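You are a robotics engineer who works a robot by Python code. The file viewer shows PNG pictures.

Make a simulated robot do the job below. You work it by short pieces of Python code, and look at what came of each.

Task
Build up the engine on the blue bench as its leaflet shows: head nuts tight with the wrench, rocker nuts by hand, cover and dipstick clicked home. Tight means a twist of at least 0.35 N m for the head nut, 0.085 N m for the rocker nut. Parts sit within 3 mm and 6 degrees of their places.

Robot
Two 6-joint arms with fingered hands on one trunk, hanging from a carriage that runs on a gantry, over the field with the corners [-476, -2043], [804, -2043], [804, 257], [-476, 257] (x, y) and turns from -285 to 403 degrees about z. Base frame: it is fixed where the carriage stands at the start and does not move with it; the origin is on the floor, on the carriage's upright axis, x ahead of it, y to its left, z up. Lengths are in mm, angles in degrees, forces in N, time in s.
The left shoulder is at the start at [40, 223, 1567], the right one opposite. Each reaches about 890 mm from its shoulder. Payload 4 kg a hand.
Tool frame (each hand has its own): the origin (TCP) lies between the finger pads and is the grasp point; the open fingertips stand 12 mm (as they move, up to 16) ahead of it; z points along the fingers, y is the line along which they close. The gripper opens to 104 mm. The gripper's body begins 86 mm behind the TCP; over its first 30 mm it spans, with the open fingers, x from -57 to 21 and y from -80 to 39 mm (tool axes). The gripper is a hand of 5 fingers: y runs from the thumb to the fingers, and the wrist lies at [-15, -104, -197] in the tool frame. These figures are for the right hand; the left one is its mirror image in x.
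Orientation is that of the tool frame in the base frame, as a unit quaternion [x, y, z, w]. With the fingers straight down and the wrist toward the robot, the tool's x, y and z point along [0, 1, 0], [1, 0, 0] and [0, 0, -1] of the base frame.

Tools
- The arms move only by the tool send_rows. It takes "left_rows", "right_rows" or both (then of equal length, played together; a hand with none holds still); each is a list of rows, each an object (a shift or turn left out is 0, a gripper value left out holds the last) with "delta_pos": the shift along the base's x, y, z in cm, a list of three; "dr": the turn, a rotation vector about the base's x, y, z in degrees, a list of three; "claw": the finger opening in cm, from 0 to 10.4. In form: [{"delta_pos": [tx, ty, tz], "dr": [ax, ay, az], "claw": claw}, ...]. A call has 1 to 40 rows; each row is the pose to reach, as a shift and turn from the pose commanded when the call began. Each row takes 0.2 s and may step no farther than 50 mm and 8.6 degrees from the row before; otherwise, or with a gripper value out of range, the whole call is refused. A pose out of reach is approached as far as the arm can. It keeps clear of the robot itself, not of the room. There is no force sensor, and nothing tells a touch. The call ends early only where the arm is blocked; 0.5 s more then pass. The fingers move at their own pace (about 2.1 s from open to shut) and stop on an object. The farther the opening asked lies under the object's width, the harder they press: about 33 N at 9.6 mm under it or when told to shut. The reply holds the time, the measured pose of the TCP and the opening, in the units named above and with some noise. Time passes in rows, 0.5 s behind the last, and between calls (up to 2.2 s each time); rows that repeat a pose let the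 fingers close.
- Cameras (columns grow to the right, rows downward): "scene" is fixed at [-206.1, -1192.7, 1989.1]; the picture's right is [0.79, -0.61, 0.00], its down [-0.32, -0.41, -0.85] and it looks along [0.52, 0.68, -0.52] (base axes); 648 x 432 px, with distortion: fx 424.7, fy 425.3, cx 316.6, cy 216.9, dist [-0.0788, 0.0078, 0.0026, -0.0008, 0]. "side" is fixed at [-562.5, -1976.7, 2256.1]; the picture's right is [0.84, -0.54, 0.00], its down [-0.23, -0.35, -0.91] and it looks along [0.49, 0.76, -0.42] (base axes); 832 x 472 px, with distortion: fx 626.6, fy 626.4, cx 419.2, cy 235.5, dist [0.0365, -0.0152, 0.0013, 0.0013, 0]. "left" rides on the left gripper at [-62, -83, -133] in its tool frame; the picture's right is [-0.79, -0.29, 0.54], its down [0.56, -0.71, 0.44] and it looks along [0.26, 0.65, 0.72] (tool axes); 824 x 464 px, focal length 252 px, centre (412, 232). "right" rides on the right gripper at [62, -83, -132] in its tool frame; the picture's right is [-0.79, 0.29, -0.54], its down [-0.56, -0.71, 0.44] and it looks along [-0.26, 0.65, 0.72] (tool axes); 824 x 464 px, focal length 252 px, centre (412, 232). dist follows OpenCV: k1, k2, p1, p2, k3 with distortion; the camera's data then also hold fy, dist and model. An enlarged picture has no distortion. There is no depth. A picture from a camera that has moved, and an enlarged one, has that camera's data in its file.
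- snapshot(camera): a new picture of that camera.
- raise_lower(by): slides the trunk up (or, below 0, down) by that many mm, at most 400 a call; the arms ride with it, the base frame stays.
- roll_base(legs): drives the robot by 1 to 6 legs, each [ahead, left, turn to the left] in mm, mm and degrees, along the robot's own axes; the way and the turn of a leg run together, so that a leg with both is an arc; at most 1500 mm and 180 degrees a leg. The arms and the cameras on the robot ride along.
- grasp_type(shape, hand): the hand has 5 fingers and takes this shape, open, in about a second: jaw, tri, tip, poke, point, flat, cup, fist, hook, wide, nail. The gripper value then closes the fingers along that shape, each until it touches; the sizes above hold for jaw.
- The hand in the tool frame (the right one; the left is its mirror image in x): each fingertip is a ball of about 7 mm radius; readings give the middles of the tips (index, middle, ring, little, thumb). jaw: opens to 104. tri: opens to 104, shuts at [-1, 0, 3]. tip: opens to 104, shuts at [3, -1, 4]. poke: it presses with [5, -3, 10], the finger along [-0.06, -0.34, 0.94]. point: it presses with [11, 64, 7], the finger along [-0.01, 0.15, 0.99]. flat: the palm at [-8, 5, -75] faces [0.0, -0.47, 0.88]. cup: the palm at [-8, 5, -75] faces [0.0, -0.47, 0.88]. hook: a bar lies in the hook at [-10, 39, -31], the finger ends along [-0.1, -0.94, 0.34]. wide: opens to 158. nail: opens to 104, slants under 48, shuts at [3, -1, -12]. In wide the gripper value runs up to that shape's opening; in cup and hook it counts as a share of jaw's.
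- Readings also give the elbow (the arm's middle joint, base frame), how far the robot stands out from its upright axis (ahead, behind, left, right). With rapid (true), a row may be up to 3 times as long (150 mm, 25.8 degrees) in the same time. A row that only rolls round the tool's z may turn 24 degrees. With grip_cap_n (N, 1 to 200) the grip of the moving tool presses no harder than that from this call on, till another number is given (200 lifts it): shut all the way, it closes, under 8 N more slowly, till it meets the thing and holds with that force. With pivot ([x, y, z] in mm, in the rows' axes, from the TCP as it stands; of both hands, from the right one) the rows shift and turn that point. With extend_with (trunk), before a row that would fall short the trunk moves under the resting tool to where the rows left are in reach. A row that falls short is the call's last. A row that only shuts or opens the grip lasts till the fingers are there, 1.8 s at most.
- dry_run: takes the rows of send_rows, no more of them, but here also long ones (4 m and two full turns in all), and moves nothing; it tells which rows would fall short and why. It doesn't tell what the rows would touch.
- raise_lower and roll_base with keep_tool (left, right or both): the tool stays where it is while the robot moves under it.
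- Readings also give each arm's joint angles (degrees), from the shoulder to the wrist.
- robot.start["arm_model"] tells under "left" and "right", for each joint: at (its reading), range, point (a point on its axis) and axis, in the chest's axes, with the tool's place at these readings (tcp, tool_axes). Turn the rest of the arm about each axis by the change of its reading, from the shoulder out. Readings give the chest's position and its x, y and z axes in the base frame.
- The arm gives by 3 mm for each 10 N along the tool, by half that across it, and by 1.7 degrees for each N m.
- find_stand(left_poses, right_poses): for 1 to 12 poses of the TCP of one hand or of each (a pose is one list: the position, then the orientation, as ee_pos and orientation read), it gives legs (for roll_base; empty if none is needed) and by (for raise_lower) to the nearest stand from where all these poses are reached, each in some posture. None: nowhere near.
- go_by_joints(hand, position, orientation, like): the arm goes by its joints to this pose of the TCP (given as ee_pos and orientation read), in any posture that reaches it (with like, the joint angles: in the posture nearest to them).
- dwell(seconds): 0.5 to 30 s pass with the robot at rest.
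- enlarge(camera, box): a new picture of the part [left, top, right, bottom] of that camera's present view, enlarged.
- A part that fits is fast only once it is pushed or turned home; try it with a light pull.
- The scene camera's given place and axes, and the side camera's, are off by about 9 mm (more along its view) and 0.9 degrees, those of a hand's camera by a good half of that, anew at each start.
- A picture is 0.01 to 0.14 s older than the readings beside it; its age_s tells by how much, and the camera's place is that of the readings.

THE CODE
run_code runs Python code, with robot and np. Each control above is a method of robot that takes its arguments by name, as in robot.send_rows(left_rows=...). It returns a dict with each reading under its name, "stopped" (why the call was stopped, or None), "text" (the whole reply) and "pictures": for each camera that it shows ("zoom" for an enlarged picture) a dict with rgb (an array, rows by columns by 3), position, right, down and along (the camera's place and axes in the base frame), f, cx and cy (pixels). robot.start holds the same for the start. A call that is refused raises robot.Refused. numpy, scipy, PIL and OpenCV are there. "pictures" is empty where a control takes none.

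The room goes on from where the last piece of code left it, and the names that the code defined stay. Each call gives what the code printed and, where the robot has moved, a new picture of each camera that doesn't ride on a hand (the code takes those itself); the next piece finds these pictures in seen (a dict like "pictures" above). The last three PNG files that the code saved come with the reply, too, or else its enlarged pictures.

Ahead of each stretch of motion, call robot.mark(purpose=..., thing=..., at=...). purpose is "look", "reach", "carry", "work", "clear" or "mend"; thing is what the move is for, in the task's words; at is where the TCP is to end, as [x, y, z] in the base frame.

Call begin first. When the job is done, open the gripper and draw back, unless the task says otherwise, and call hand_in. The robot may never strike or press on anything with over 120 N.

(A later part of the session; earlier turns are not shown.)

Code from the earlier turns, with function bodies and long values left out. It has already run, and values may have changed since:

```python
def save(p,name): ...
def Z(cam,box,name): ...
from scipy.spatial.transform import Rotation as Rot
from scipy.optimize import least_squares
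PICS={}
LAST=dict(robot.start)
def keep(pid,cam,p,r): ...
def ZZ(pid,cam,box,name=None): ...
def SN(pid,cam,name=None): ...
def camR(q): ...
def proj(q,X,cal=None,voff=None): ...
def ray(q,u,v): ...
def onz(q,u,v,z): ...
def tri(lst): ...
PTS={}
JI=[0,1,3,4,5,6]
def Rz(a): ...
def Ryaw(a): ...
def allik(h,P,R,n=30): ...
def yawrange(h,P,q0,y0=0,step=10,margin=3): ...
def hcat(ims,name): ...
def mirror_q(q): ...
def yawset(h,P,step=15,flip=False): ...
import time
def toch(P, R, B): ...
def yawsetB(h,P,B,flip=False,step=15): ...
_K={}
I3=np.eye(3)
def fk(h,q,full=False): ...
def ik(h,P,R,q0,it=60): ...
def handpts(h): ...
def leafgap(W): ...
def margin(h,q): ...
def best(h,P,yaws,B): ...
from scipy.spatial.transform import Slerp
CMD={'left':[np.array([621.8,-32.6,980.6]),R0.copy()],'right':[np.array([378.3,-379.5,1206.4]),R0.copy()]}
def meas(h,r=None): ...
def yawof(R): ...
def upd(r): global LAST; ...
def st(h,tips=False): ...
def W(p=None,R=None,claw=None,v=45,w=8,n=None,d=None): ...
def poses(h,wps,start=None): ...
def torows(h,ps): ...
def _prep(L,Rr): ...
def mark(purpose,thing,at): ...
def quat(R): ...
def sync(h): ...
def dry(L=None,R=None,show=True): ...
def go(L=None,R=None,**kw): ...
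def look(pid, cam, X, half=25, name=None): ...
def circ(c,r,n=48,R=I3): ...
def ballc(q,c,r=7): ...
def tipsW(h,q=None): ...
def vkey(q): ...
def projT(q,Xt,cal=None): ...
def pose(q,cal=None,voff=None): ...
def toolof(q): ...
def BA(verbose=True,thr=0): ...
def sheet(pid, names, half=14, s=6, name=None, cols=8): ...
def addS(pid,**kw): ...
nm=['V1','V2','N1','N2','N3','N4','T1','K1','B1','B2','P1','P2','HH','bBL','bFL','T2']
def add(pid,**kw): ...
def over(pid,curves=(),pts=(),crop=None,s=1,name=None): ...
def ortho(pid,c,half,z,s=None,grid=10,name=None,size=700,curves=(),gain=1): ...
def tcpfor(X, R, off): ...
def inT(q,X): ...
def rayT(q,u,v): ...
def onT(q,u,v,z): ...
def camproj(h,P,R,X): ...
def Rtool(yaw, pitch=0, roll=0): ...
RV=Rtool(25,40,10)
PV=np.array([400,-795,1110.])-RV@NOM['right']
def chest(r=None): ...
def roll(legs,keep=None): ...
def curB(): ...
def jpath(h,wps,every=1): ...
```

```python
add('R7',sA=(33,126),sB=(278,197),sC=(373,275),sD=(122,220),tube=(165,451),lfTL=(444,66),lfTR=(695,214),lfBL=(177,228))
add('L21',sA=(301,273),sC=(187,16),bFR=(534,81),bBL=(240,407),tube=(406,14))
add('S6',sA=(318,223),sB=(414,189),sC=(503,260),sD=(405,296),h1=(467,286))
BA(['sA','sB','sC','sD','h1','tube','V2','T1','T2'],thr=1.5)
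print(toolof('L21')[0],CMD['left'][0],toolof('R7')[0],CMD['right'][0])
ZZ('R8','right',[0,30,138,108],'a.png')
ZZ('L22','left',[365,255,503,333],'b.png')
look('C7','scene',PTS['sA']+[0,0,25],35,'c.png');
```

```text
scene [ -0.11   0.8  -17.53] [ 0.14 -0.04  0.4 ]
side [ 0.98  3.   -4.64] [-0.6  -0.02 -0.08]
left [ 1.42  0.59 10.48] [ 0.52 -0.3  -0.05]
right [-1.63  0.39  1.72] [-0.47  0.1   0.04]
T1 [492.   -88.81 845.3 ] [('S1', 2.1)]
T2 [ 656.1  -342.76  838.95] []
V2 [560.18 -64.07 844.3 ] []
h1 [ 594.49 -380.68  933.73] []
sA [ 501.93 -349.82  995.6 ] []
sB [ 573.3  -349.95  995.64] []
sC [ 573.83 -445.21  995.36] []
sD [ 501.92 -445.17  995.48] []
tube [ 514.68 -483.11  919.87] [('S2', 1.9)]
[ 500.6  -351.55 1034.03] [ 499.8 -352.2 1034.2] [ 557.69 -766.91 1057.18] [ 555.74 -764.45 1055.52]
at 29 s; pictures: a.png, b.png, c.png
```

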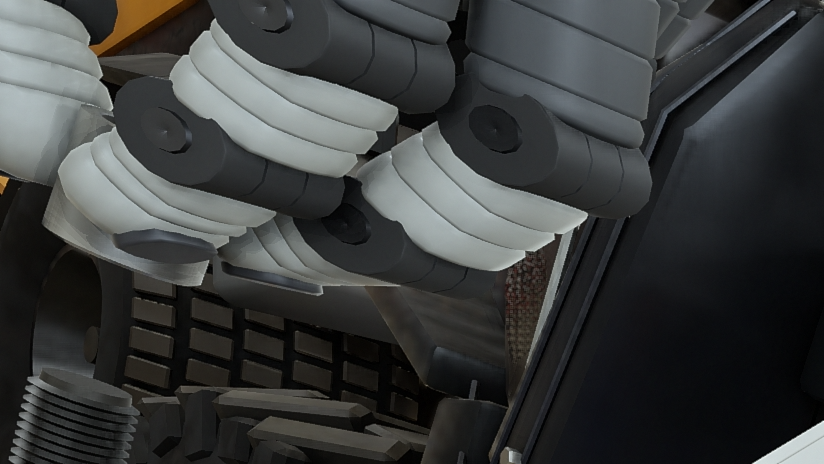

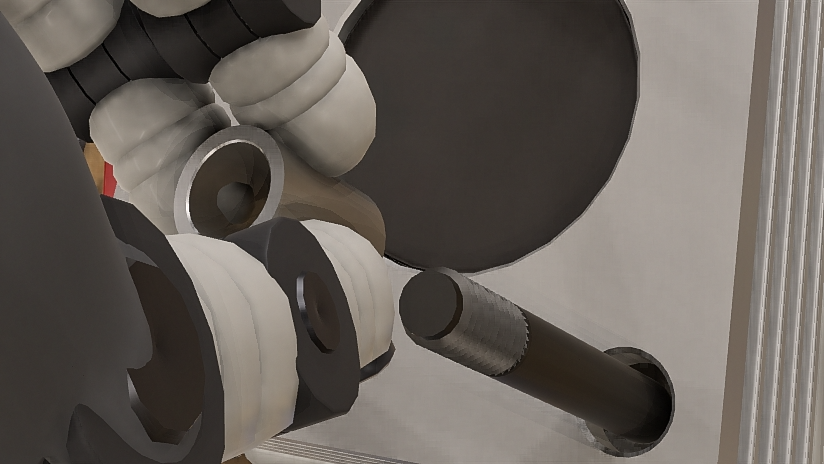

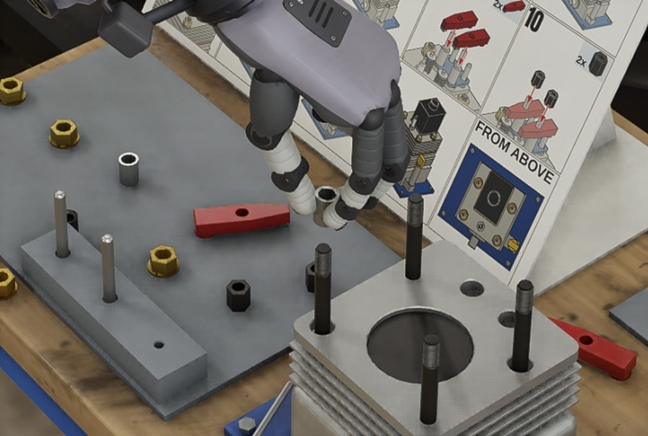

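```python
def frame(ax):
    ax=np.array(ax,float)/np.linalg.norm(ax); u=np.cross([0,1,0],ax); u/=np.linalg.norm(u); return np.stack([u,np.cross(ax,u),ax],1)
def d2curve(uv,pts):
    a=uv[:-1];b=uv[1:];ab=b-a; out=[]
    for p in pts:
        t=np.clip(((p-a)*ab).sum(1)/((ab*ab).sum(1)+1e-12),0,1); c=a+t[:,None]*ab; d=np.linalg.norm(c-p,axis=1); i=d.argmin()
        out.append(d[i]*np.sign(ab[i,0]*(p-c[i])[1]-ab[i,1]*(p-c[i])[0]))
    return np.array(out)
def sides(q,top,ax,r,h):
    p,_=pose(PICS[q]); v=p-top; v=v-ax*(v@ax); D=np.linalg.norm(v); v/=D; w=np.cross(ax,v); c=r/D; s=np.sqrt(1-c*c)
    return [top+r*(c*v+sg*s*w)-np.linspace(0,h,30)[:,None]*ax for sg in(1,-1)]
def fitcyl(top0,r,h,data,ri=None,tilt=6,prior=3,show=None):
    # data: {pid:{'top':[..],'in':[..],'bot':[..],'side':[..],'c':[(u,v)],'cb':[(u,v)]}}
    def geo(x): ax=np.array([x[3],x[4],1.]); ax/=np.linalg.norm(ax); return x[:3],ax,frame(ax)
    def res(x):
        top,ax,F=geo(x); out=[(x[:3]-top0)/prior,x[3:5]/np.radians(tilt)]
        for pid,d in data.items():
            for k,pts in d.items():
                pts=np.array(pts,float)+.5
                if k=='top': out.append(d2curve(proj(pid,circ(top,r,90,F)),pts)/1.5)
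                if k=='in': out.append(d2curve(proj(pid,circ(top,ri,90,F)),pts)/1.5)
                if k=='bot': out.append(d2curve(proj(pid,circ(top-h*ax,r,90,F)),pts)/1.5)
                if k=='c': out.append((proj(pid,top)-pts[0])/1.)
                if k=='cb': out.append((proj(pid,top-h*ax)-pts[0])/1.)
                if k=='side':
                    s=[d2curve(proj(pid,c),pts) for c in sides(pid,top,ax,r,h)]; out.append(np.where(np.abs(s[0])<np.abs(s[1]),s[0],s[1])/1.5)
        return np.concatenate(out)
    s=least_squares(res,np.r_[top0,0,0],loss='soft_l1'); top,ax,F=geo(s.x)
    print('top',top,'bottom',top-h*ax,'tilt',np.degrees(s.x[3:5]),'rms',np.sqrt(np.mean(s.fun[5:]**2)).round(2))
    if show:
        ims=[]
        for pid in data:
            cs=[circ(top,r,200,F),circ(top-h*ax,r,200,F)]+sides(pid,top,ax,r,h)+([circ(top,ri,150,F)] if ri else [])
            uv=proj(pid,np.concatenate(cs)); c=(uv.min(0)+uv.max(0))/2; hf=int((uv.max(0)-uv.min(0)).max()*.65)+5
            ims.append(over(pid,cs,crop=(int(c[0])-hf,int(c[1])-hf,int(c[0])+hf,int(c[1])+hf),s=260/hf))
        hcat(ims,show)
    return top,ax
add('R8',sA=(87,388)); add('L22',sA=(430,305)); add('C7',sA=(323,247),sB=(415,198),sC=(525,284),sD=(431,338),h1=(472,288))
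BA(['sA'],thr=1)
top,ax=fitcyl(toolof('L22')[0]+[0,0,2],6.95,19.7,{'L22':{'top':[(235,125),(283,175),(175,200),(195,146),(268,136),(272,214)],'in':[(236,141),(270,175),(190,200)],'bot':[(385,245),(376,207)]},
  'R8':{'bot':[(44,226),(100,258),(150,276),(190,286),(204,279)],'side':[(50,197)]},'C7':{'c':[(325,193)]}},ri=5.2,show='a.png')
print(inT('L22',top),inT('L22',top-19.7*ax))
```

```text
scene [  0.2    1.74 -17.28] [ 0.17 -0.05  0.4 ]
side [ 1.05  2.98 -4.27] [-0.6  -0.02 -0.07]
left [ 1.42  0.59 10.38] [ 0.52 -0.31 -0.04]
right [-1.49  0.27  1.63] [-0.48  0.09  0.05]
sA [ 502.1  -349.74  995.43] [('C2', 1.4), ('R7', 1.7)]
top [ 503.05 -351.45 1037.89] bottom [ 502.37 -350.44 1018.23] tilt [ 1.98 -2.95] rms 1.25
[ 2.13  1.36 -3.85] [ 2.18  0.09 15.81]
at 29 s; pictures: a.png
```

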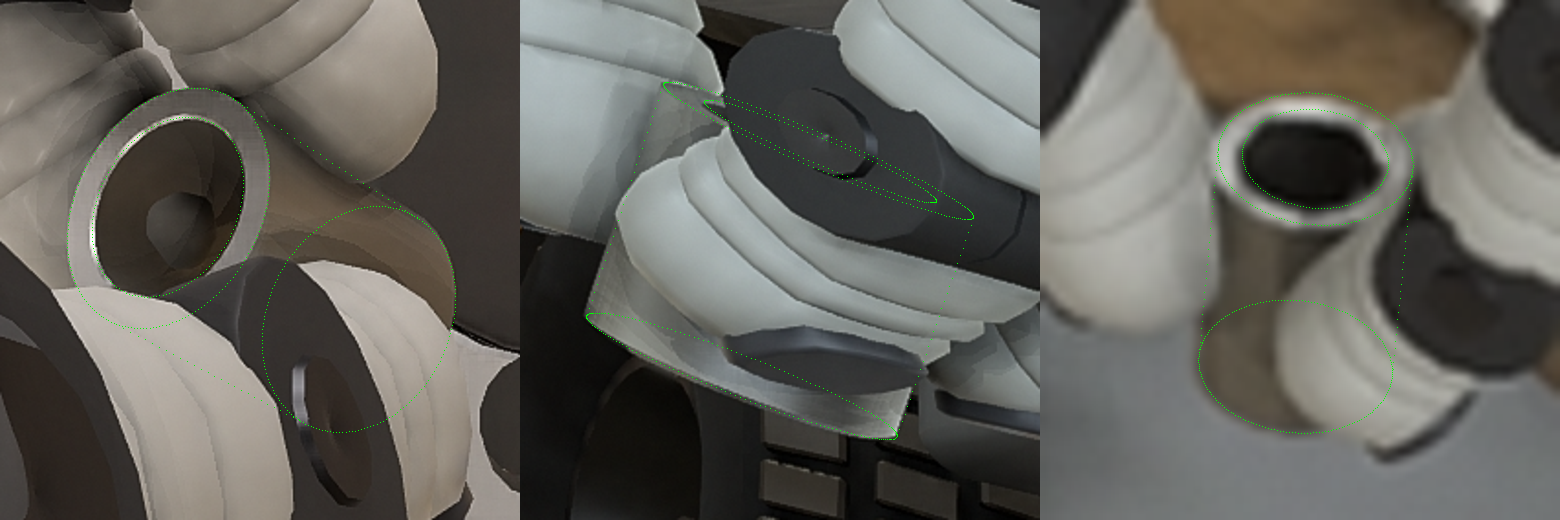

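```python
def level(ax):
    v=np.cross(ax,[0,0,1.]); s=np.linalg.norm(v); return Rot.from_rotvec(v/s*np.arcsin(s)).as_matrix() if s>1e-9 else I3
def aim(h,cur,tgt,Rc=I3):
    P,R=CMD[h]; return np.array(tgt,float)-Rc@(np.array(cur,float)-P),Rc@R
def settool(h,pid): CMD[h][0]=toolof(pid)[0].copy()
settool('left','L22')
P,R=aim('left',top-19.7*ax,PTS['sA']+[0,0,3],level(ax))
mark('carry','dowel sleeve',P-[0,0,65])
go([W(P,R,v=10)])
ZZ('R9','right',[0,40,138,118],'a.png')
ZZ('L23','left',[365,255,503,333],'b.png');
```

```text
left t 30.6 pos [ 497.5 -350.7 1014.6] yaw -55.8 err [-2.2  -0.67  0.39] [ 0.14 -0.2   0.03] gap 7.8 q [-49, 56, 0, 124, 19, -26, 24]
at 31 s; pictures: scene, side, a.png, b.png
```

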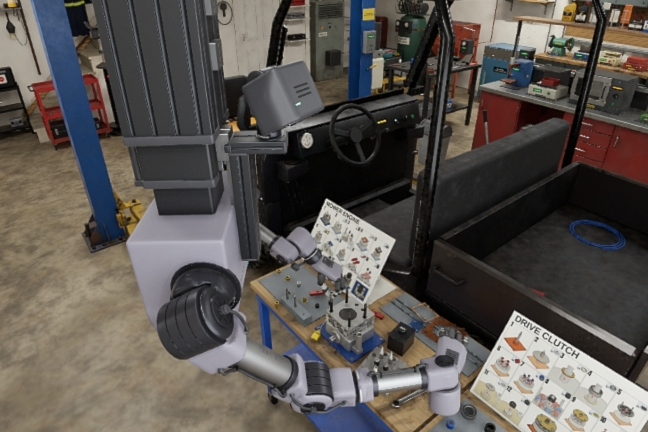

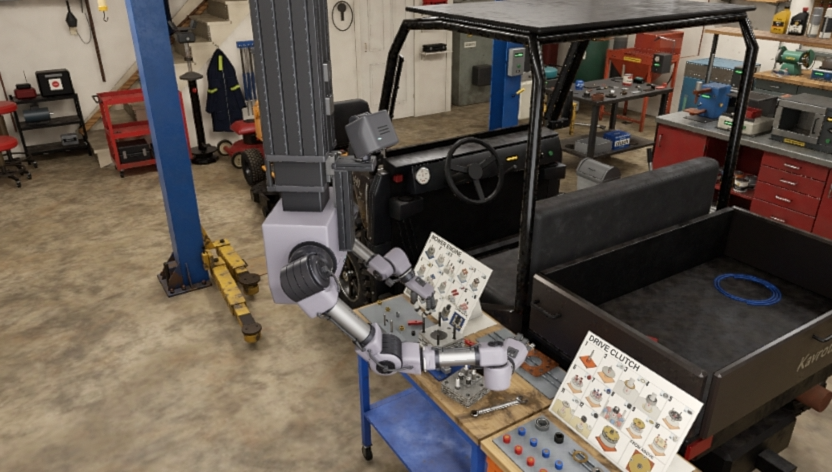

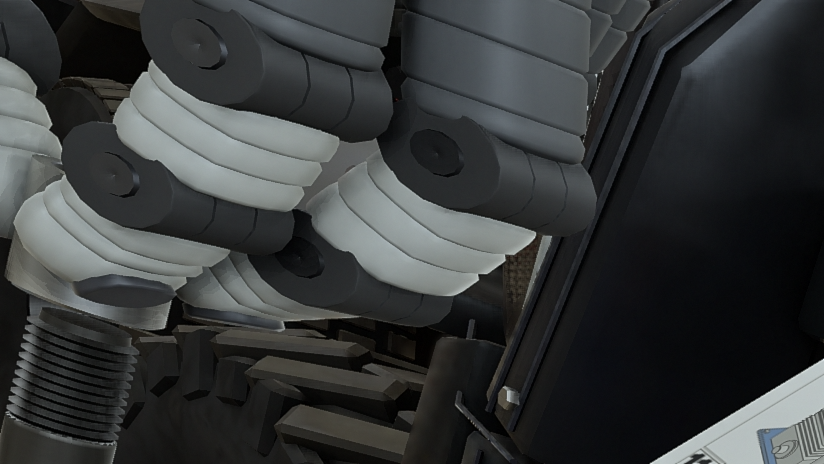

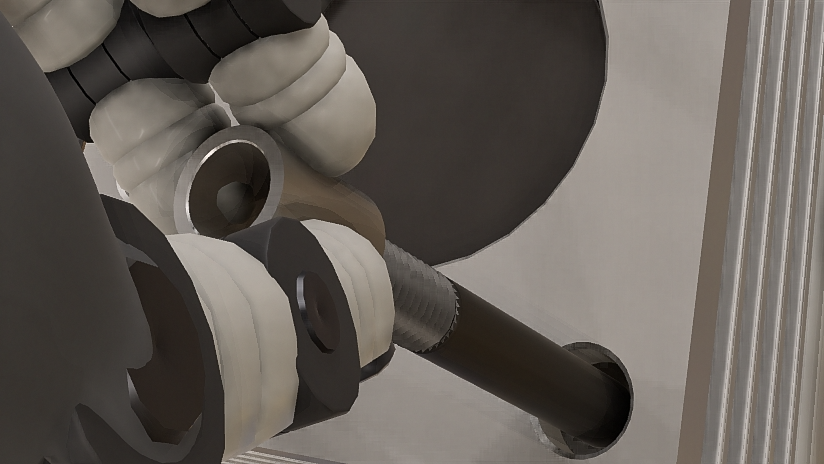

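```python
def az(pid,pts):
    a=[]
    for u,v in pts: p,d=ray(pid,u+.5,v+.5); a.append(np.arctan2(d[1],d[0]))
    return np.array(a)
def offs(items,X):
    # items: (pid, part pixels or world point, target pixels) -> horizontal offset part minus target
    A=[];b=[]
    for pid,pp,tp in items:
        p,_=pose(PICS[pid]); D=np.linalg.norm((np.array(X)-p)[:2]); at=az(pid,tp).mean()
        ap=az(pid,pp).mean() if isinstance(pp,list) else np.arctan2(pp[1]-p[1],pp[0]-p[0])
        A.append([-np.sin(at),np.cos(at)]); b.append(D*(ap-at)); print(pid,'az %.0f'%np.degrees(at),'lat %.2f'%b[-1],'target edges',(az(pid,tp)-at)*D)
    o=np.linalg.lstsq(np.array(A),np.array(b),rcond=None)[0]; print('offset',o); return np.r_[o,0]
def fromT(pid,Xt): p,R=toolof(pid); return p+R@np.array(Xt,float)
bT=inT('L22',top-19.7*ax)
o=offs([('L23',fromT('L23',bT),[(470,294),(560,349),(440,360),(520,406)]),('R9',[(5,275),(167,326)],[(28,318),(139,350),(8,410),(119,437)])],PTS['sA'])
```

```text
L23 az -19 lat -0.78 target edges [-4.48 -4.42  4.24  4.65]
R9 az 77 lat 0.42 target edges [ 4.89 -4.76  4.77 -4.89]
offset [-0.57 -0.63]
at 31 s; pictures: none, as the robot has not moved
```

```python
go([W(d=-o,n=1),W(d=(0,0,-6),n=2),W(d=(0,0,-14),n=2)])
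a=ZZ('R10','right',[0,50,180,152]); b=ZZ('L24','left',[365,255,503,333]); hcat([a['rgb'],b['rgb']],'a.png');
```

```text
left t 31.9 pos [ 499.4 -351.3  993.1] yaw -55.8 err [-0.87 -1.9  -1.11] [-0.18  0.06  0.02] gap 5.3 q [-45, 49, 0, 122, 27, -29, 12]
at 32 s; pictures: scene, side, a.png
```

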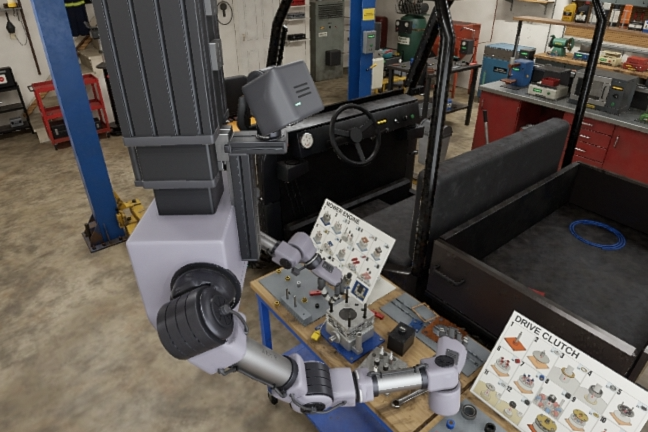

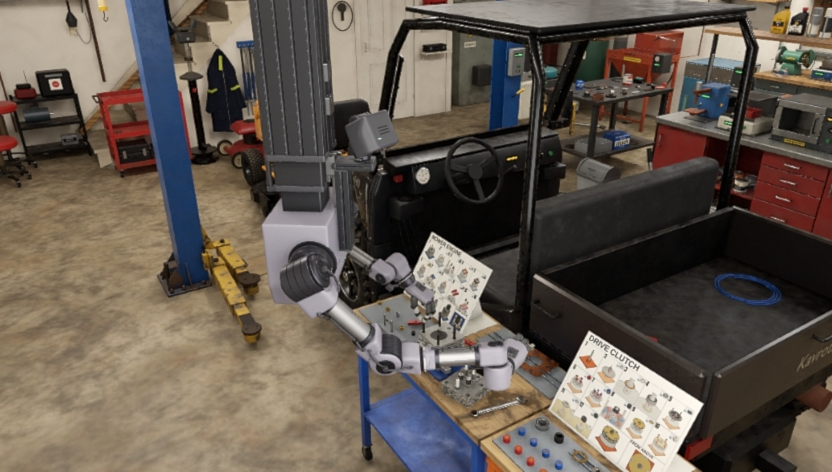

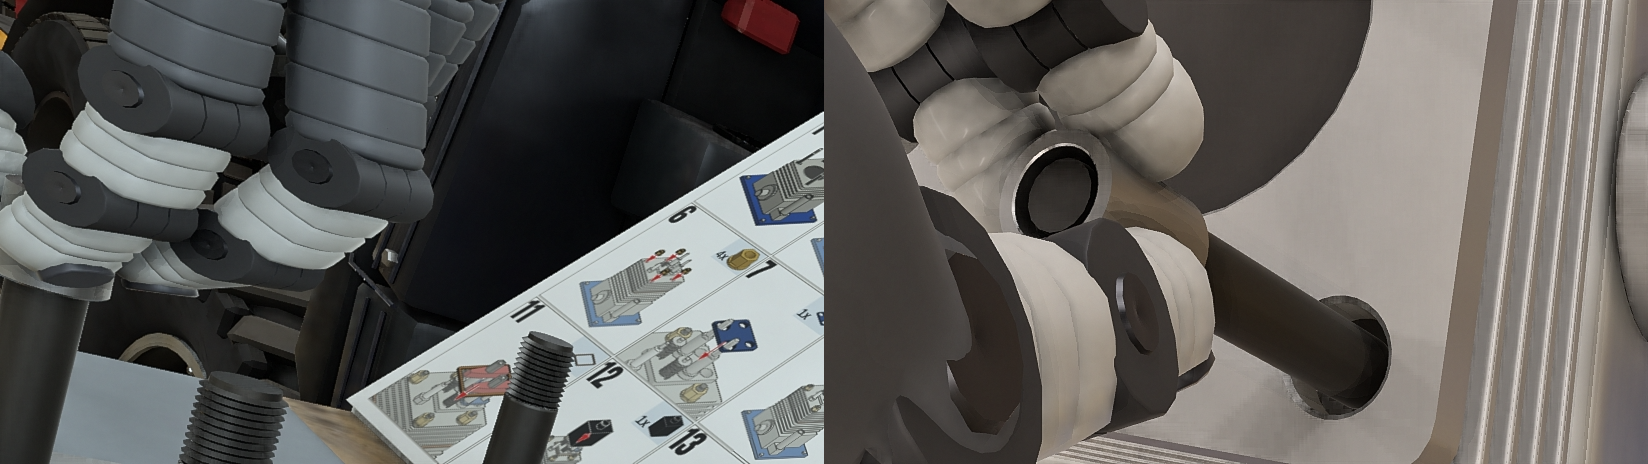

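```python
P,R=CMD['left']
def boxT(P,R,lo,hi):
    c=np.array([[x,y,z] for x in(lo[0],hi[0]) for y in(lo[1],hi[1]) for z in(lo[2],hi[2])],float); out=[]
    for i in range(8):
        for j in range(i):
            if (c[i]!=c[j]).sum()==1: out.append(P+np.linspace(c[i],c[j],60)@R.T)
    return out
sBv=np.linspace(PTS['sB']+[0,0,46],PTS['sB']+[0,0,0],100)
print('stud B in tool at the bottom',R.T@(PTS['sB']-(P-[0,0,46])))
ZZ('R11','right',[0,0,240,135]); look('C8','scene',P+[0,0,40],60); look('S7','side',P+[0,0,40],60)
for k,n in(('R11','a.png'),('C8','b.png'),('S7','c.png')): over(k,[circ(sBv[0],4.6),sBv],pts=[P+R@t for t in np.array(LAST['left_fingertips'])],name=n)
```

```text
stud B in tool at the bottom [ 59.97  44.33 -44.96]
at 32 s; pictures: a.png, b.png, c.png
```

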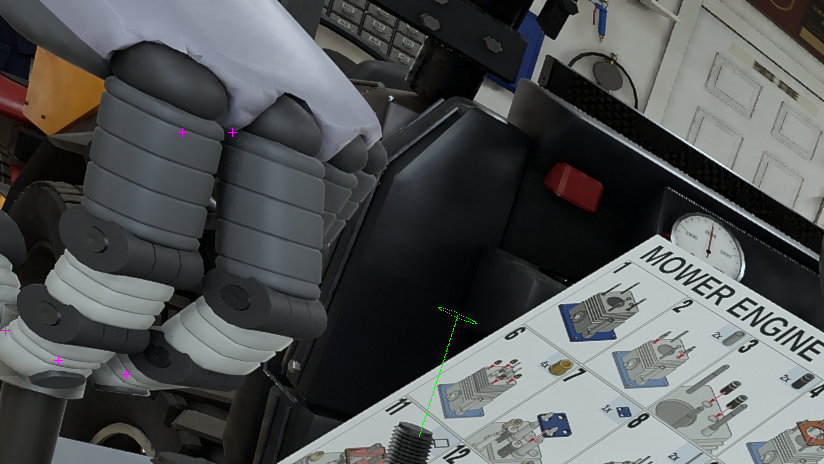

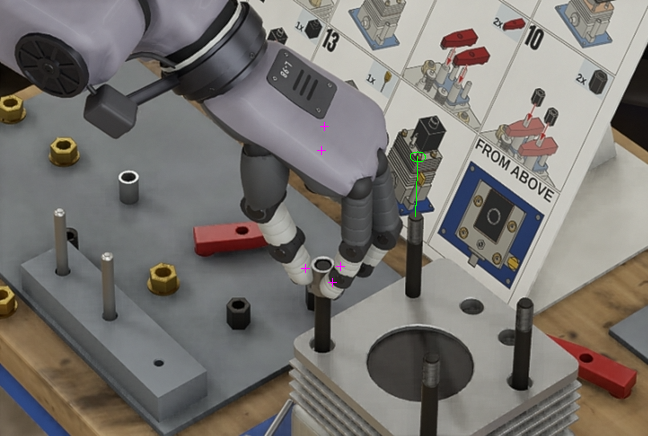

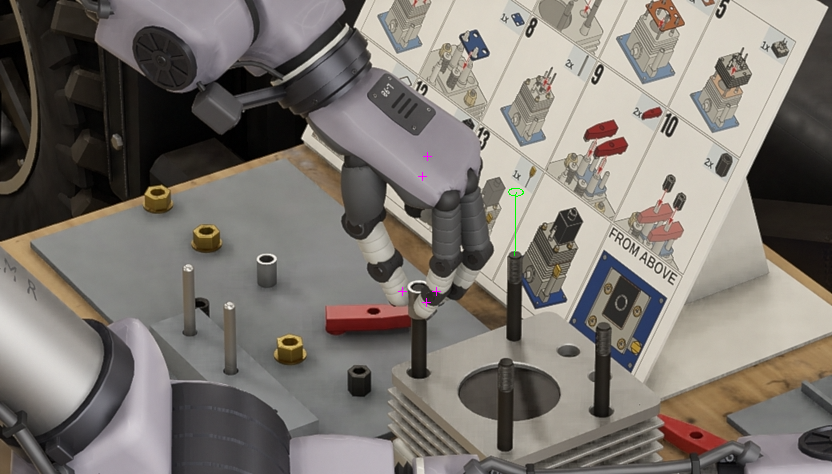

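```python
go([W(d=(0,0,-40),v=14),W(d=(0,0,-6),v=3)])
a=look('R12','right',PTS['sA']-[0,0,52],18); b=ZZ('L25','left',[365,255,503,333]); hcat([a['rgb'],b['rgb']],'a.png'); look('C9','scene',PTS['sA']-[0,0,50],20,'b.png');
```

```text
left t 33.2 pos [ 497.4 -350.9  947.4] yaw -55.8 err [-2.87 -1.5  -0.81] [-0.18  0.06  0.02] gap 5.2 q [-39, 39, 0, 115, 35, -32, -5]
at 33 s; pictures: scene, side, a.png, b.png
```

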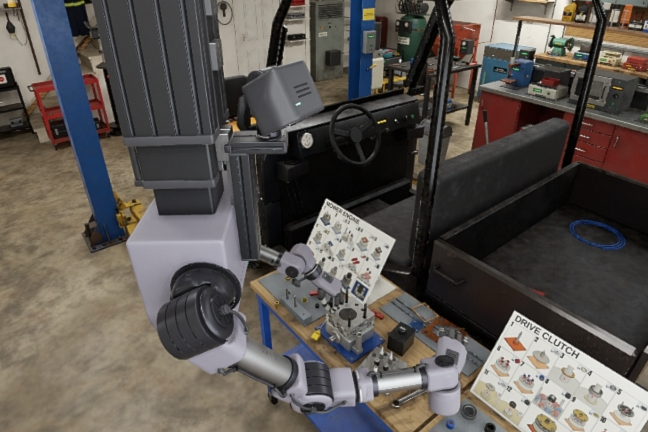

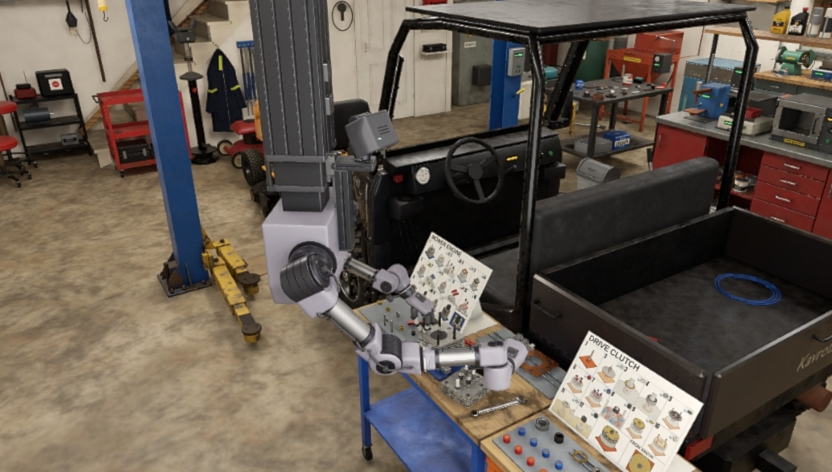

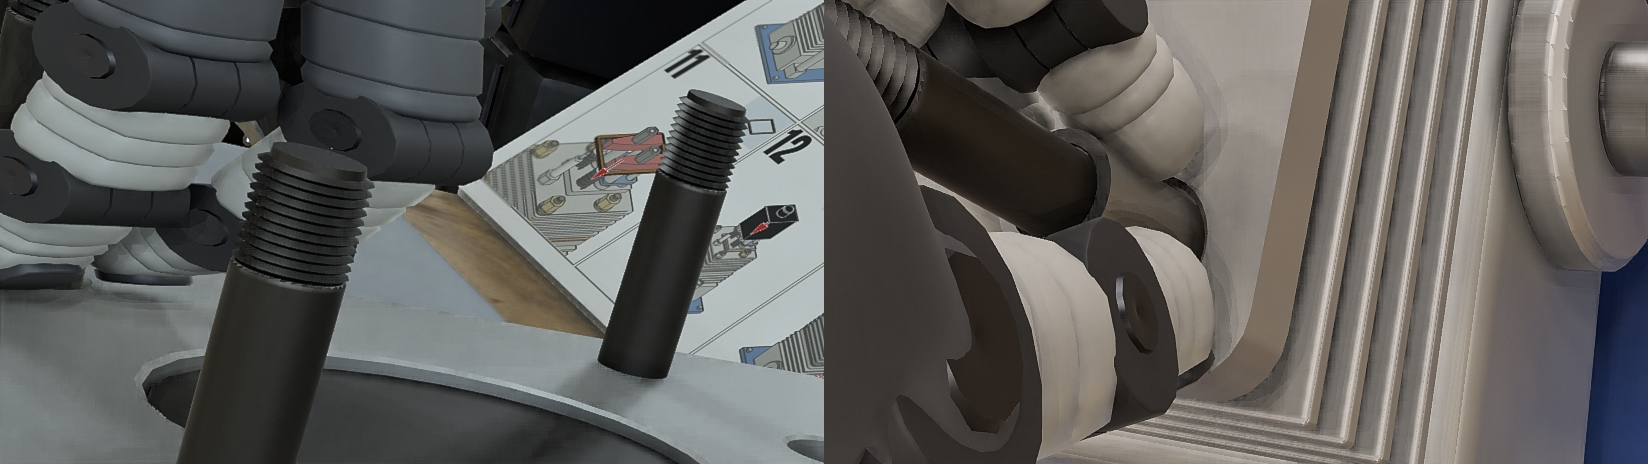

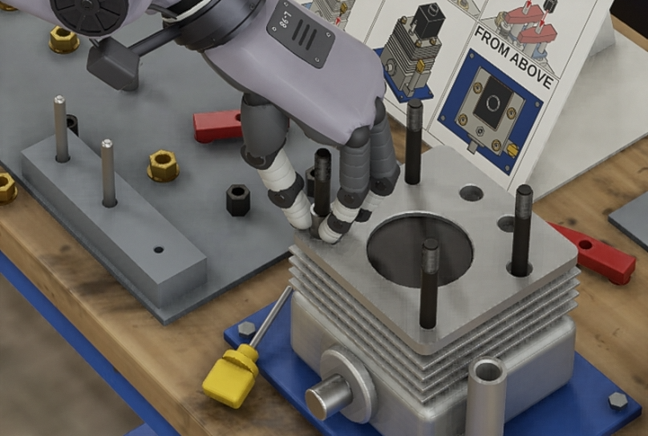

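```python
mark('clear','dowel sleeve',CMD['left'][0]+[0,0,75])
go([W(claw=24,n=1),W(d=(0,0,12),v=6)])
a=look('R13','right',PTS['sA']-[0,0,52],18); b=ZZ('L26','left',[365,255,503,333]); hcat([a['rgb'],b['rgb']],'a.png'); st('left',True)
```

```text
left t 35.3 pos [ 498.8 -351.2  959.3] yaw -55.7 err [-1.47 -1.8  -0.91] [-0.18  0.06  0.13] gap 25.2 q [-40, 41, 0, 117, 33, -31, -2]
left t 35.3 pos [ 498.8 -351.2  959.3] yaw -55.7 err [-1.47 -1.8  -0.91] [-0.18  0.06  0.13] gap 25.2 q [-40, 41, 0, 117, 33, -31, -2]
   tips [[-6.5, 19.2, 4.1], [10.0, 20.1, 4.1], [26.1, -7.4, -54.9], [41.9, -9.8, -61.6], [-0.2, -20.1, 2.6]]
at 35 s; pictures: scene, side, a.png
```

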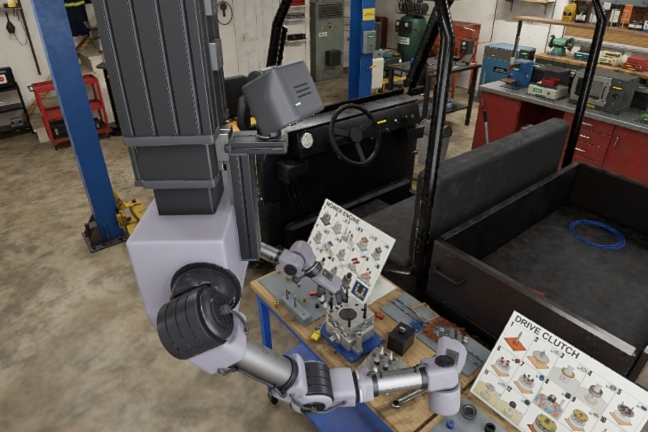

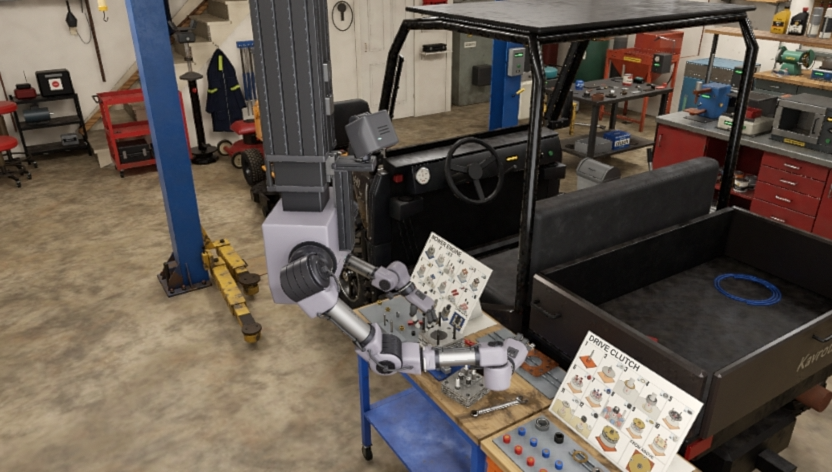

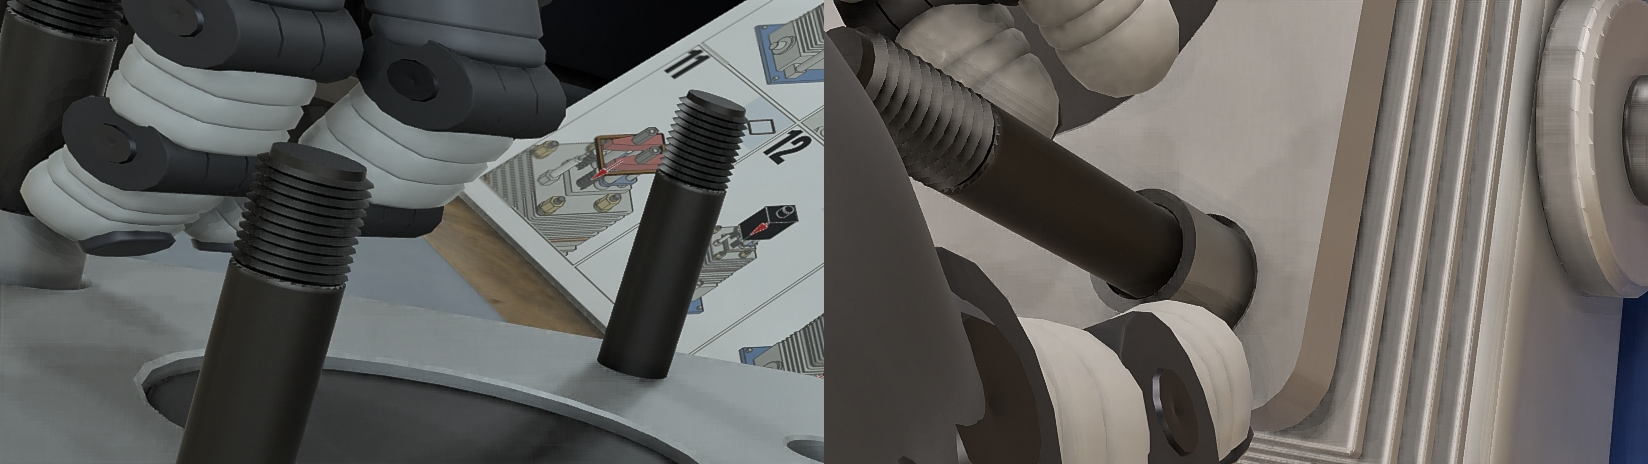

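```python
def jpath(h,wps,every=1,show=False):
    q=np.array(LAST[h+'_joint angles']); B=curB(); Q=[];E=[]
    for i,(p,R,c) in enumerate(poses(h,wps)):
        q,e=ik(h,*toch(p,R,B),q); Q.append(q);E.append(e)
        if show: print('  ',i+1,p.round(0),q.round(0),round(e,1))
    Q=np.array(Q); print('n',len(Q),'qmin',Q.min(0).round(0),'qmax',Q.max(0).round(0),'step',np.abs(np.diff(Q,axis=0)).max(0).round(0) if len(Q)>1 else '','err',round(max(E),1))
TILT=Ryaw(yawof(CMD['left'][1])).T@CMD['left'][1]; print(np.degrees(Rot.from_matrix(TILT).as_rotvec()))
def RT(yaw,a=3.5): return Ryaw(yaw)@Rot.from_euler('x',a*np.sign(Rot.from_matrix(TILT).as_rotvec()[0]),degrees=True).as_matrix()
for y in(-56,-40,20,45):
    g=tcpfor(PTS['V2'],RT(y),(1.6,1.5,-2.3)); P=CMD['left'][0]
    wp=[W([P[0],P[1],1016],v=30),W([P[0]+15,P[1]+70,1016],RT(-56+(y+56)*.2)),W(g+[-5,-30,70],RT(y)),W(g+[0,0,25],v=30),W(g,v=13)]
    print(y); jpath('left',wp); dry(wp)
```

```text
[-3.55 -0.02  0.  ]
-56
n 13 qmin [-66.  43.   0.  14. -42. -29.  10.] qmax [-12.  73.   0. 124.  28.  62.  87.] step [12. 15.  0. 18. 50. 19. 60.] err 69.6
dry(13): left hand would fall short: row 3, 4, 5, 6, 7, 8, 9, 10, 11, 13 (row 3: the arm can't take that pose from this posture; short by 11.0 mm and 0.0 degrees; another posture of the arm reaches the last pose; with extend_with the robot looks for a place from which the rows are in reach)
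-40
n 13 qmin [-66.  42.   0.  32. -31. -29.   5.] qmax [-23.  73.   0. 124.  55.  43.  87.] step [12. 14.  0. 23. 61. 18. 60.] err 79.6
dry(13): left hand would fall short: row 3, 4, 5, 6, 7, 8, 9, 10, 11, 12 (row 3: the arm can't take that pose from this posture; short by 11.0 mm and 0.0 degrees; another posture of the arm reaches the last pose; with extend_with the robot looks for a place from which the rows are in reach)
20
n 16 qmin [-62.  38.   0.  65. -78. -35.  10.] qmax [-35.  83.   0. 124.  28. -13. 158.] step [12. 19.  0. 13. 57. 12. 73.] err 233.4
dry(16): left hand would fall short: row 3, 4, 5, 6 (row 3: the arm can't take that pose from this posture; short by 8.0 mm and 2.0 degrees; another posture of the arm reaches the last pose; with extend_with the robot looks for a place from which the rows are in reach)
45
n 20 qmin [-66.  34.   0.  70. -73. -58.  10.] qmax [-30.  91.   0. 124.  28. -18. 159.] step [ 9. 24.  0.  9. 46.  8. 65.] err 105.5
dry(20): left hand would fall short: row 4, 5, 6 (row 4: the arm can't take that pose from this posture; short by 17.0 mm and 5.0 degrees; another posture of the arm reaches the last pose; with extend_with the robot looks for a place from which the rows are in reach)
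at 35 s; pictures: scene, side
```

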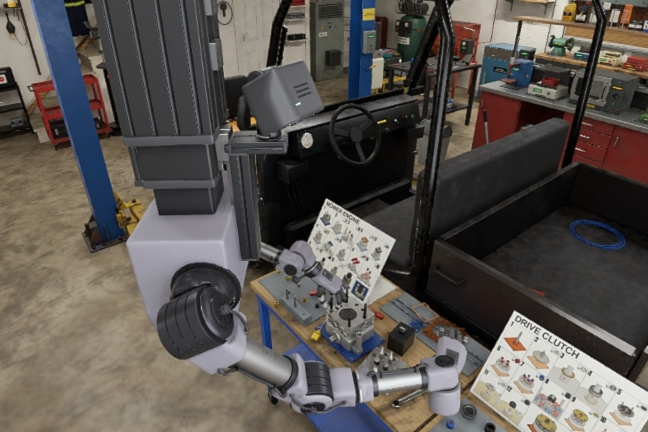

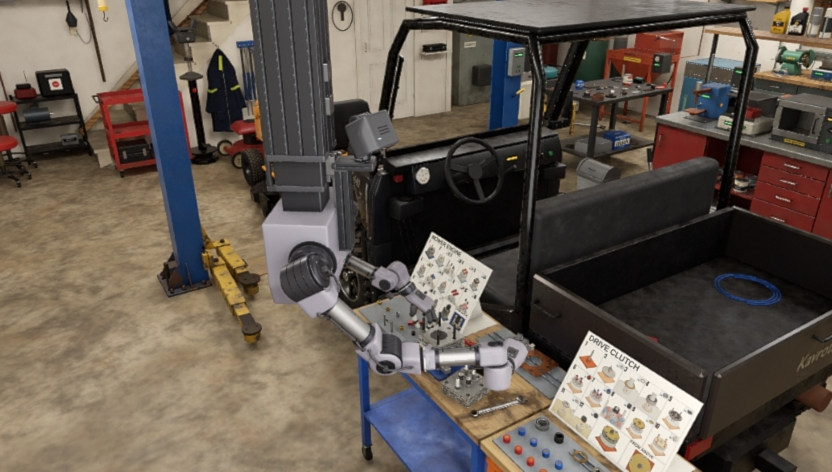

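```python
ZB=819.
OB={ # boxes: centre, half sizes, yaw ; capsules: a,b,r
 'bench':('b',(640,-350,ZB-20),(235,450,26),0),
 'engine':('b',(550,-397.5,876),(66,64,58),0),
 'crank':('c',(455,-397,855),(490,-397,855),20),
 'tube':('c',(515,-483,830),(515,-483,912),10),
 'sA':('c',(502,-349.8,930),(502,-349.8,991),5),'sB':('c',(573.6,-349.8,930),(573.6,-349.8,991),5),
 'sC':('c',(573.7,-445.2,930),(573.7,-445.2,991),5),'sD':('c',(502,-445.2,930),(502,-445.2,991),5),
 'holder':('b',(467,-174,836),(20,78,11.5),0),'P1':('c',(467.4,-118.6,840),(467.4,-118.6,895),4),'P2':('c',(467.3,-173.5,840),(467.3,-173.5,895),4),
 'head':('b',(517,-597,842),(63,62,23),13),'headtop':('b',(505,-598,895),(38,28,35),13),
 'cover':('b',(661,-547,863),(42,34,45),12),
 'leaflet':('l',(686,-324,90,823,1090),),'leaflet2':('l',(640,-1400,-850,823,1090),),
 'truck':('b',(1400,-400,900),(480,1800,900),0)}
def sd(o,X):
    if o[0]=='b':
        Y=np.abs((X-o[1])@Rz(o[3]))-o[2]; return np.linalg.norm(np.maximum(Y,0),axis=-1)+np.minimum(Y.max(-1),0)
    if o[0]=='c':
        a=np.array(o[1],float);ab=np.array(o[2],float)-a; t=np.clip((X-a)@ab/(ab@ab),0,1); return np.linalg.norm(X-a-t[...,None]*ab,axis=-1)-o[3]
    x0,y0,y1,z0,z1=o[1]; n=np.array([-1,0,.563])/np.hypot(1,.563)
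    Y=np.stack([(X-[x0,0,z0])@n,y0-X[...,1],X[...,1]-y1,X[...,2]-z1],-1); return np.linalg.norm(np.maximum(Y,0),axis=-1)+np.minimum(Y.max(-1),0)
def spheres(h,gap=26,shape='tri'):
    g=gap/2.; S=[[0,-g-7,4,8],[0,-g-20+g*.25,-14,9],[0,-g*.5-42,-50,12],[0,-55,-90,20],[-15,-15,-112,36],[-15,-60,-140,40],[-15,-104,-197,52],[62,-83,-133,22],[-42,20,-88,18],[8,22,-85,16]]
    for x in ((8,-10) if shape=='tri' else (6,) if shape=='tip' else (10,-10,-30,-50)): S+=[[x,g+7,4,8],[x*1.2,g*.85+22,-4,9],[x*1.5,g*.5+36,-30,10],[x*1.5,34,-58,11]]
    if shape in('tri','tip'): S+=[[-30,22,-45,13],[-48,14,-52,13],[-33,-3,-50,12]]+([[-10,25,-42,13],[-10,0,-45,11]] if shape=='tip' else [])
    S=np.array(S,float); S[:,0]*=(1 if h=='right' else -1); return S
def clear(h,P,R,S,skip=(),who=False):
    X=P+S[:,:3]@R.T; d={k:(sd(o,X)-S[:,3]).min() for k,o in OB.items() if k not in skip}; k=min(d,key=d.get)
    return (round(d[k],1),k) if who else d[k]
def margin(h,q):
    rg=_K[h][7]; m=np.minimum(q-rg[:,0],rg[:,1]-q)[JI].min()-4
    return min(m,abs(q[5])-10,q[3]-15,(72-q[1])/1.5,q[1]+13+max(0,q[0])*.15)
from scipy.interpolate import PchipInterpolator
def spline(keys,v=42,w=7.5):
    # keys: list of (pos,R); smooth curve through them, cut into rows
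    P=np.array([k[0] for k in keys],float); Rs=Rot.from_matrix([k[1] for k in keys])
    seg=np.array([max(np.linalg.norm(P[i+1]-P[i])/v,np.degrees((Rs[i+1]*Rs[i].inv()).magnitude())/w,1e-3) for i in range(len(P)-1)])
    s=np.r_[0,np.cumsum(seg)]; f=PchipInterpolator(s,P); sl=Slerp(s,Rs)
    u=np.linspace(0,s[-1],150); X=f(u); Q=sl(u)
    c=np.r_[0,np.cumsum(np.maximum(np.linalg.norm(np.diff(X,axis=0),axis=1)/v,np.degrees((Q[1:]*Q[:-1].inv()).magnitude())/w)+1e-9)]
    n=max(1,int(np.ceil(c[-1]))); uu=np.clip(np.interp(np.linspace(0,c[-1],n+1)[1:],c,u),0,s[-1])
    return [(p,R,None) for p,R in zip(f(uu),sl(uu).as_matrix())]
def evalpath(h,ps,q,B,S,skip=()):
    m=99;st_=0
    for p,R,_ in ps:
        q2,e=ik(h,*toch(p,R,B),q,12)
        if e>0.5: return -50-e/10,0,99,q
        st_=max(st_,np.abs(q2-q).max()); q=q2; m=min(m,margin(h,q))
    X=np.array([p+S[:,:3]@R.T for p,R,_ in ps]); c=min((sd(o,X)-S[:,3]).min() for k,o in OB.items() if k not in skip)
    return m,c,st_,q
def plan(h,A,Z,gap=26,shape='tri',held=None,q=None,B=None,N=250,cmin=15,skip=(),seed=0,show=True):
    # free-air path from pose A to pose Z
    B=B or curB(); S=spheres(h,gap,shape)
    if held is not None: S=np.vstack([S,held])
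    if q is None: q,_=ik(h,*toch(*A,B),LAST[h+'_joint angles'])
    rs=np.random.RandomState(seed); sl=Slerp([0,1],Rot.from_matrix([A[1],Z[1]]))
    cm=min(cmin,clear(h,*A,S,skip),clear(h,*Z,S,skip))
    def build(x):
        ks=[A]
        for i,t in enumerate((1/3,2/3)): ks.append((A[0]+(Z[0]-A[0])*t+x[i,:3],Rz(x[i,3]/3)@sl(t).as_matrix()))
        return spline(ks+[Z])
    def cost(x):
        ps=build(x); m,c,s,qe=evalpath(h,ps,q,B,S,skip)
        return 3*max(0,8-m)+2*max(0,cm-c)+max(0,s-22)*.5+len(ps)*.5+np.abs(x).sum()*.012,(m,c,s,qe,ps)
    x=np.zeros((2,4)); bc,bi=cost(x); sg=40
    for i in range(N):
        if i>40 and bi[0]>7 and bi[1]>cm-1 and i%60==0: break
        y=x+rs.randn(2,4)*rs.choice([8,20,45])*(rs.rand(2,4)<.6)
        if rs.rand()<.15: y=x*.8
        c,inf=cost(y)
        if c<bc: x,bc,bi=y,c,inf
    if show: print('plan rows',len(bi[4]),'margin %.1f clear %.1f (want %.1f) step %.0f'%(bi[0],bi[1],cm,bi[2]),'q',bi[3].round(0),'via',x.round(0).tolist())
    return bi[4]
def chain(h,*parts):
    out=[]; cur=tuple(CMD[h])
    for p in parts:
        ps=poses(h,p,cur) if isinstance(p[0],dict) else list(p); out+=ps; cur=ps[-1][:2]
    return out
def withclaw(ps,c,i=0): return [(p,R,c if k==i else cc) for k,(p,R,cc) in enumerate(ps)]
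P=CMD['left'][0]; A=(np.array([P[0],P[1],1016]),CMD['left'][1])
for y in(-56,30,50):
    g=tcpfor(PTS['V2'],RT(y),(1.6,1.5,-2.3)); t0=time.time(); ps=plan('left',A,(g+[0,0,30],RT(y))); print(y,time.time()-t0,clear('left',g,RT(y),spheres('left'),who=True))
```

```text
plan rows 9 margin 7.9 clear 14.4 (want 15.0) step 29 q [ -26.   57.    0.   48.  140.  -46. -106.] via [[22.0, -33.0, 0.0, 36.0], [27.0, -90.0, -29.0, 19.0]]
-56 2.329052448272705 (np.float64(3.8), 'bench')
plan rows 13 margin 8.6 clear 16.0 (want 15.0) step 12 q [-39.  41.   0.  77. -18. -34. 109.] via [[55.0, 9.0, 28.0, 49.0], [56.0, -2.0, 18.0, -2.0]]
30 0.8890576362609863 (np.float64(3.8), 'bench')
plan rows 15 margin 11.9 clear 15.8 (want 15.0) step 9 q [-33.  38.   0.  79. -10. -53. 113.] via [[45.0, 2.0, 20.0, 45.0], [72.0, -1.0, 9.0, -1.0]]
50 0.9927270412445068 (np.float64(3.8), 'bench')
at 35 s; pictures: none, as the robot has not moved
```

```python
def tipfit(pid,extra=(),name='a.png',crop=None,s=1):
    q=PICS[pid]; return over(pid,[ballc(q,t) for t in tipsW(q['cam'],q)[[0,1,4]]]+list(extra),name=name,crop=crop,s=s)
y=50; g=tcpfor(PTS['V2'],RT(y),(1.6,1.5,-2.3))
path=chain('left',[W(A[0],v=30)],ps,[W(g+[0,0,8],v=22,claw=26),W(g,v=8)])
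mark('reach','second dowel sleeve',g)
go(path)
q=ZZ('L27','left',[365,255,503,333]); tipfit('L27',[circ(PTS['V2'],6.95,120)]); SN('L28','left'); over('L28',pts=[PTS[n] for n in nm],name='b.png');
```

```text
left t 39.6 pos [561.2 -70.2 841. ] yaw 50.2 err [ 0.69 -4.07 -1.  ] [ 0.26 -0.05  0.23] gap 26.1 q [-28, 33, 0, 70, -14, -48, 112]
at 40 s; pictures: scene, side, a.png, b.png
```

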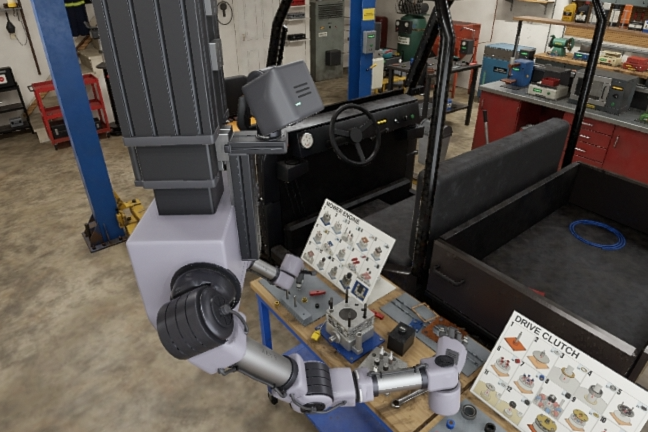

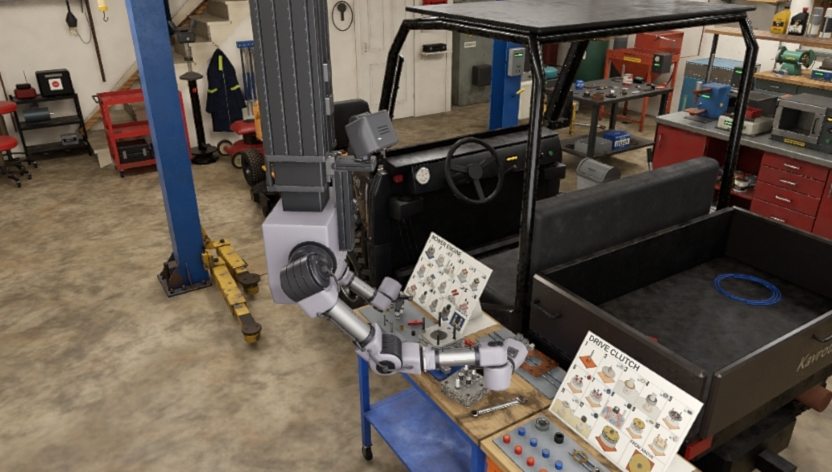

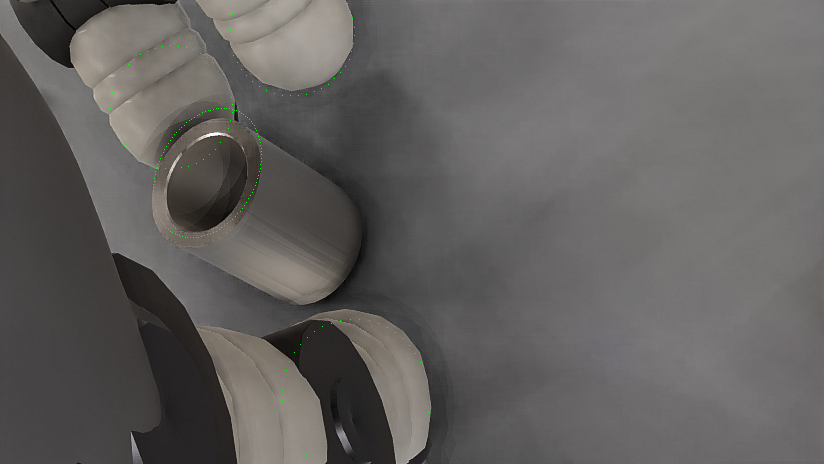

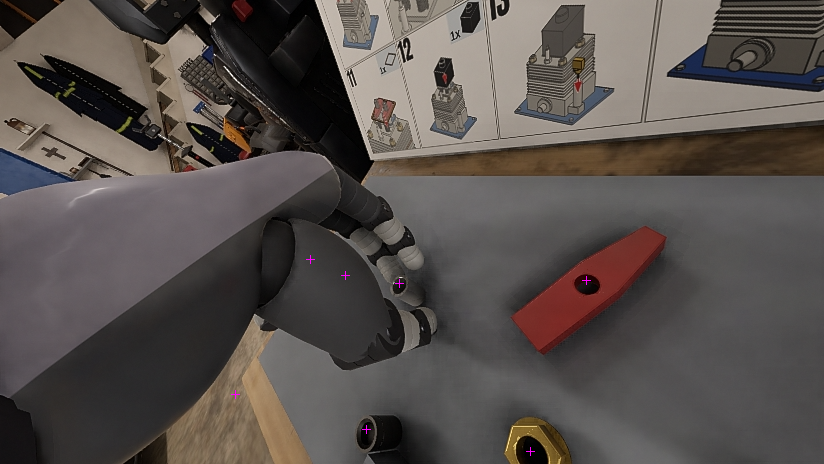

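```python
add('L27',V2=(207,183))
sheet('L28',['K1','T1','N3','lfBL'],half=20,s=5,name='a.png')
print(toolof('L27')[0],CMD['left'][0])
print(onT('L27',207,183,toolof('L27')[0][2]-PTS['V2'][2]))
```

```text
[560.44 -69.09 839.37] [560.51 -66.13 842.  ]
[ 3.58  2.55 -5.02]
at 40 s; pictures: a.png
```

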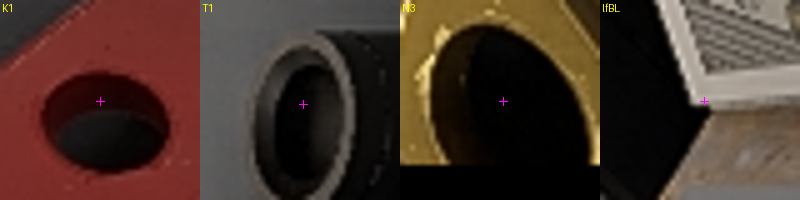

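```python
addS('L28',K1=(105,122),T1=(303,124),lfBL=(692,104))
BA(['V2','T1','K1','sA','sC','h1','N2'],thr=1.5)
print(toolof('L27')[0],CMD['left'][0],inT('L27',PTS['V2']))
```

```text
scene [  0.38   2.31 -17.24] [ 0.17 -0.05  0.43]
side [ 0.99  3.51 -3.86] [-0.6  -0.01 -0.04]
left [ 1.54  0.15 10.3 ] [ 0.51 -0.26 -0.01]
right [-1.19  0.9   1.58] [-0.48  0.06  0.1 ]
K1 [ 592.63 -153.5   838.68] [('C2', 3.2)]
N2 [549.32   1.21 836.45] []
T1 [491.69 -89.27 845.36] [('S1', 2.1)]
V2 [560.1  -64.51 844.31] []
h1 [ 593.99 -381.22  933.84] []
sA [ 501.62 -350.26  995.58] [('R7', 1.7)]
sC [ 573.25 -445.72  995.49] []
[561.02 -68.75 839.41] [560.51 -66.13 842.  ] [ 3.42  2.99 -4.7 ]
at 40 s; pictures: none, as the robot has not moved
```

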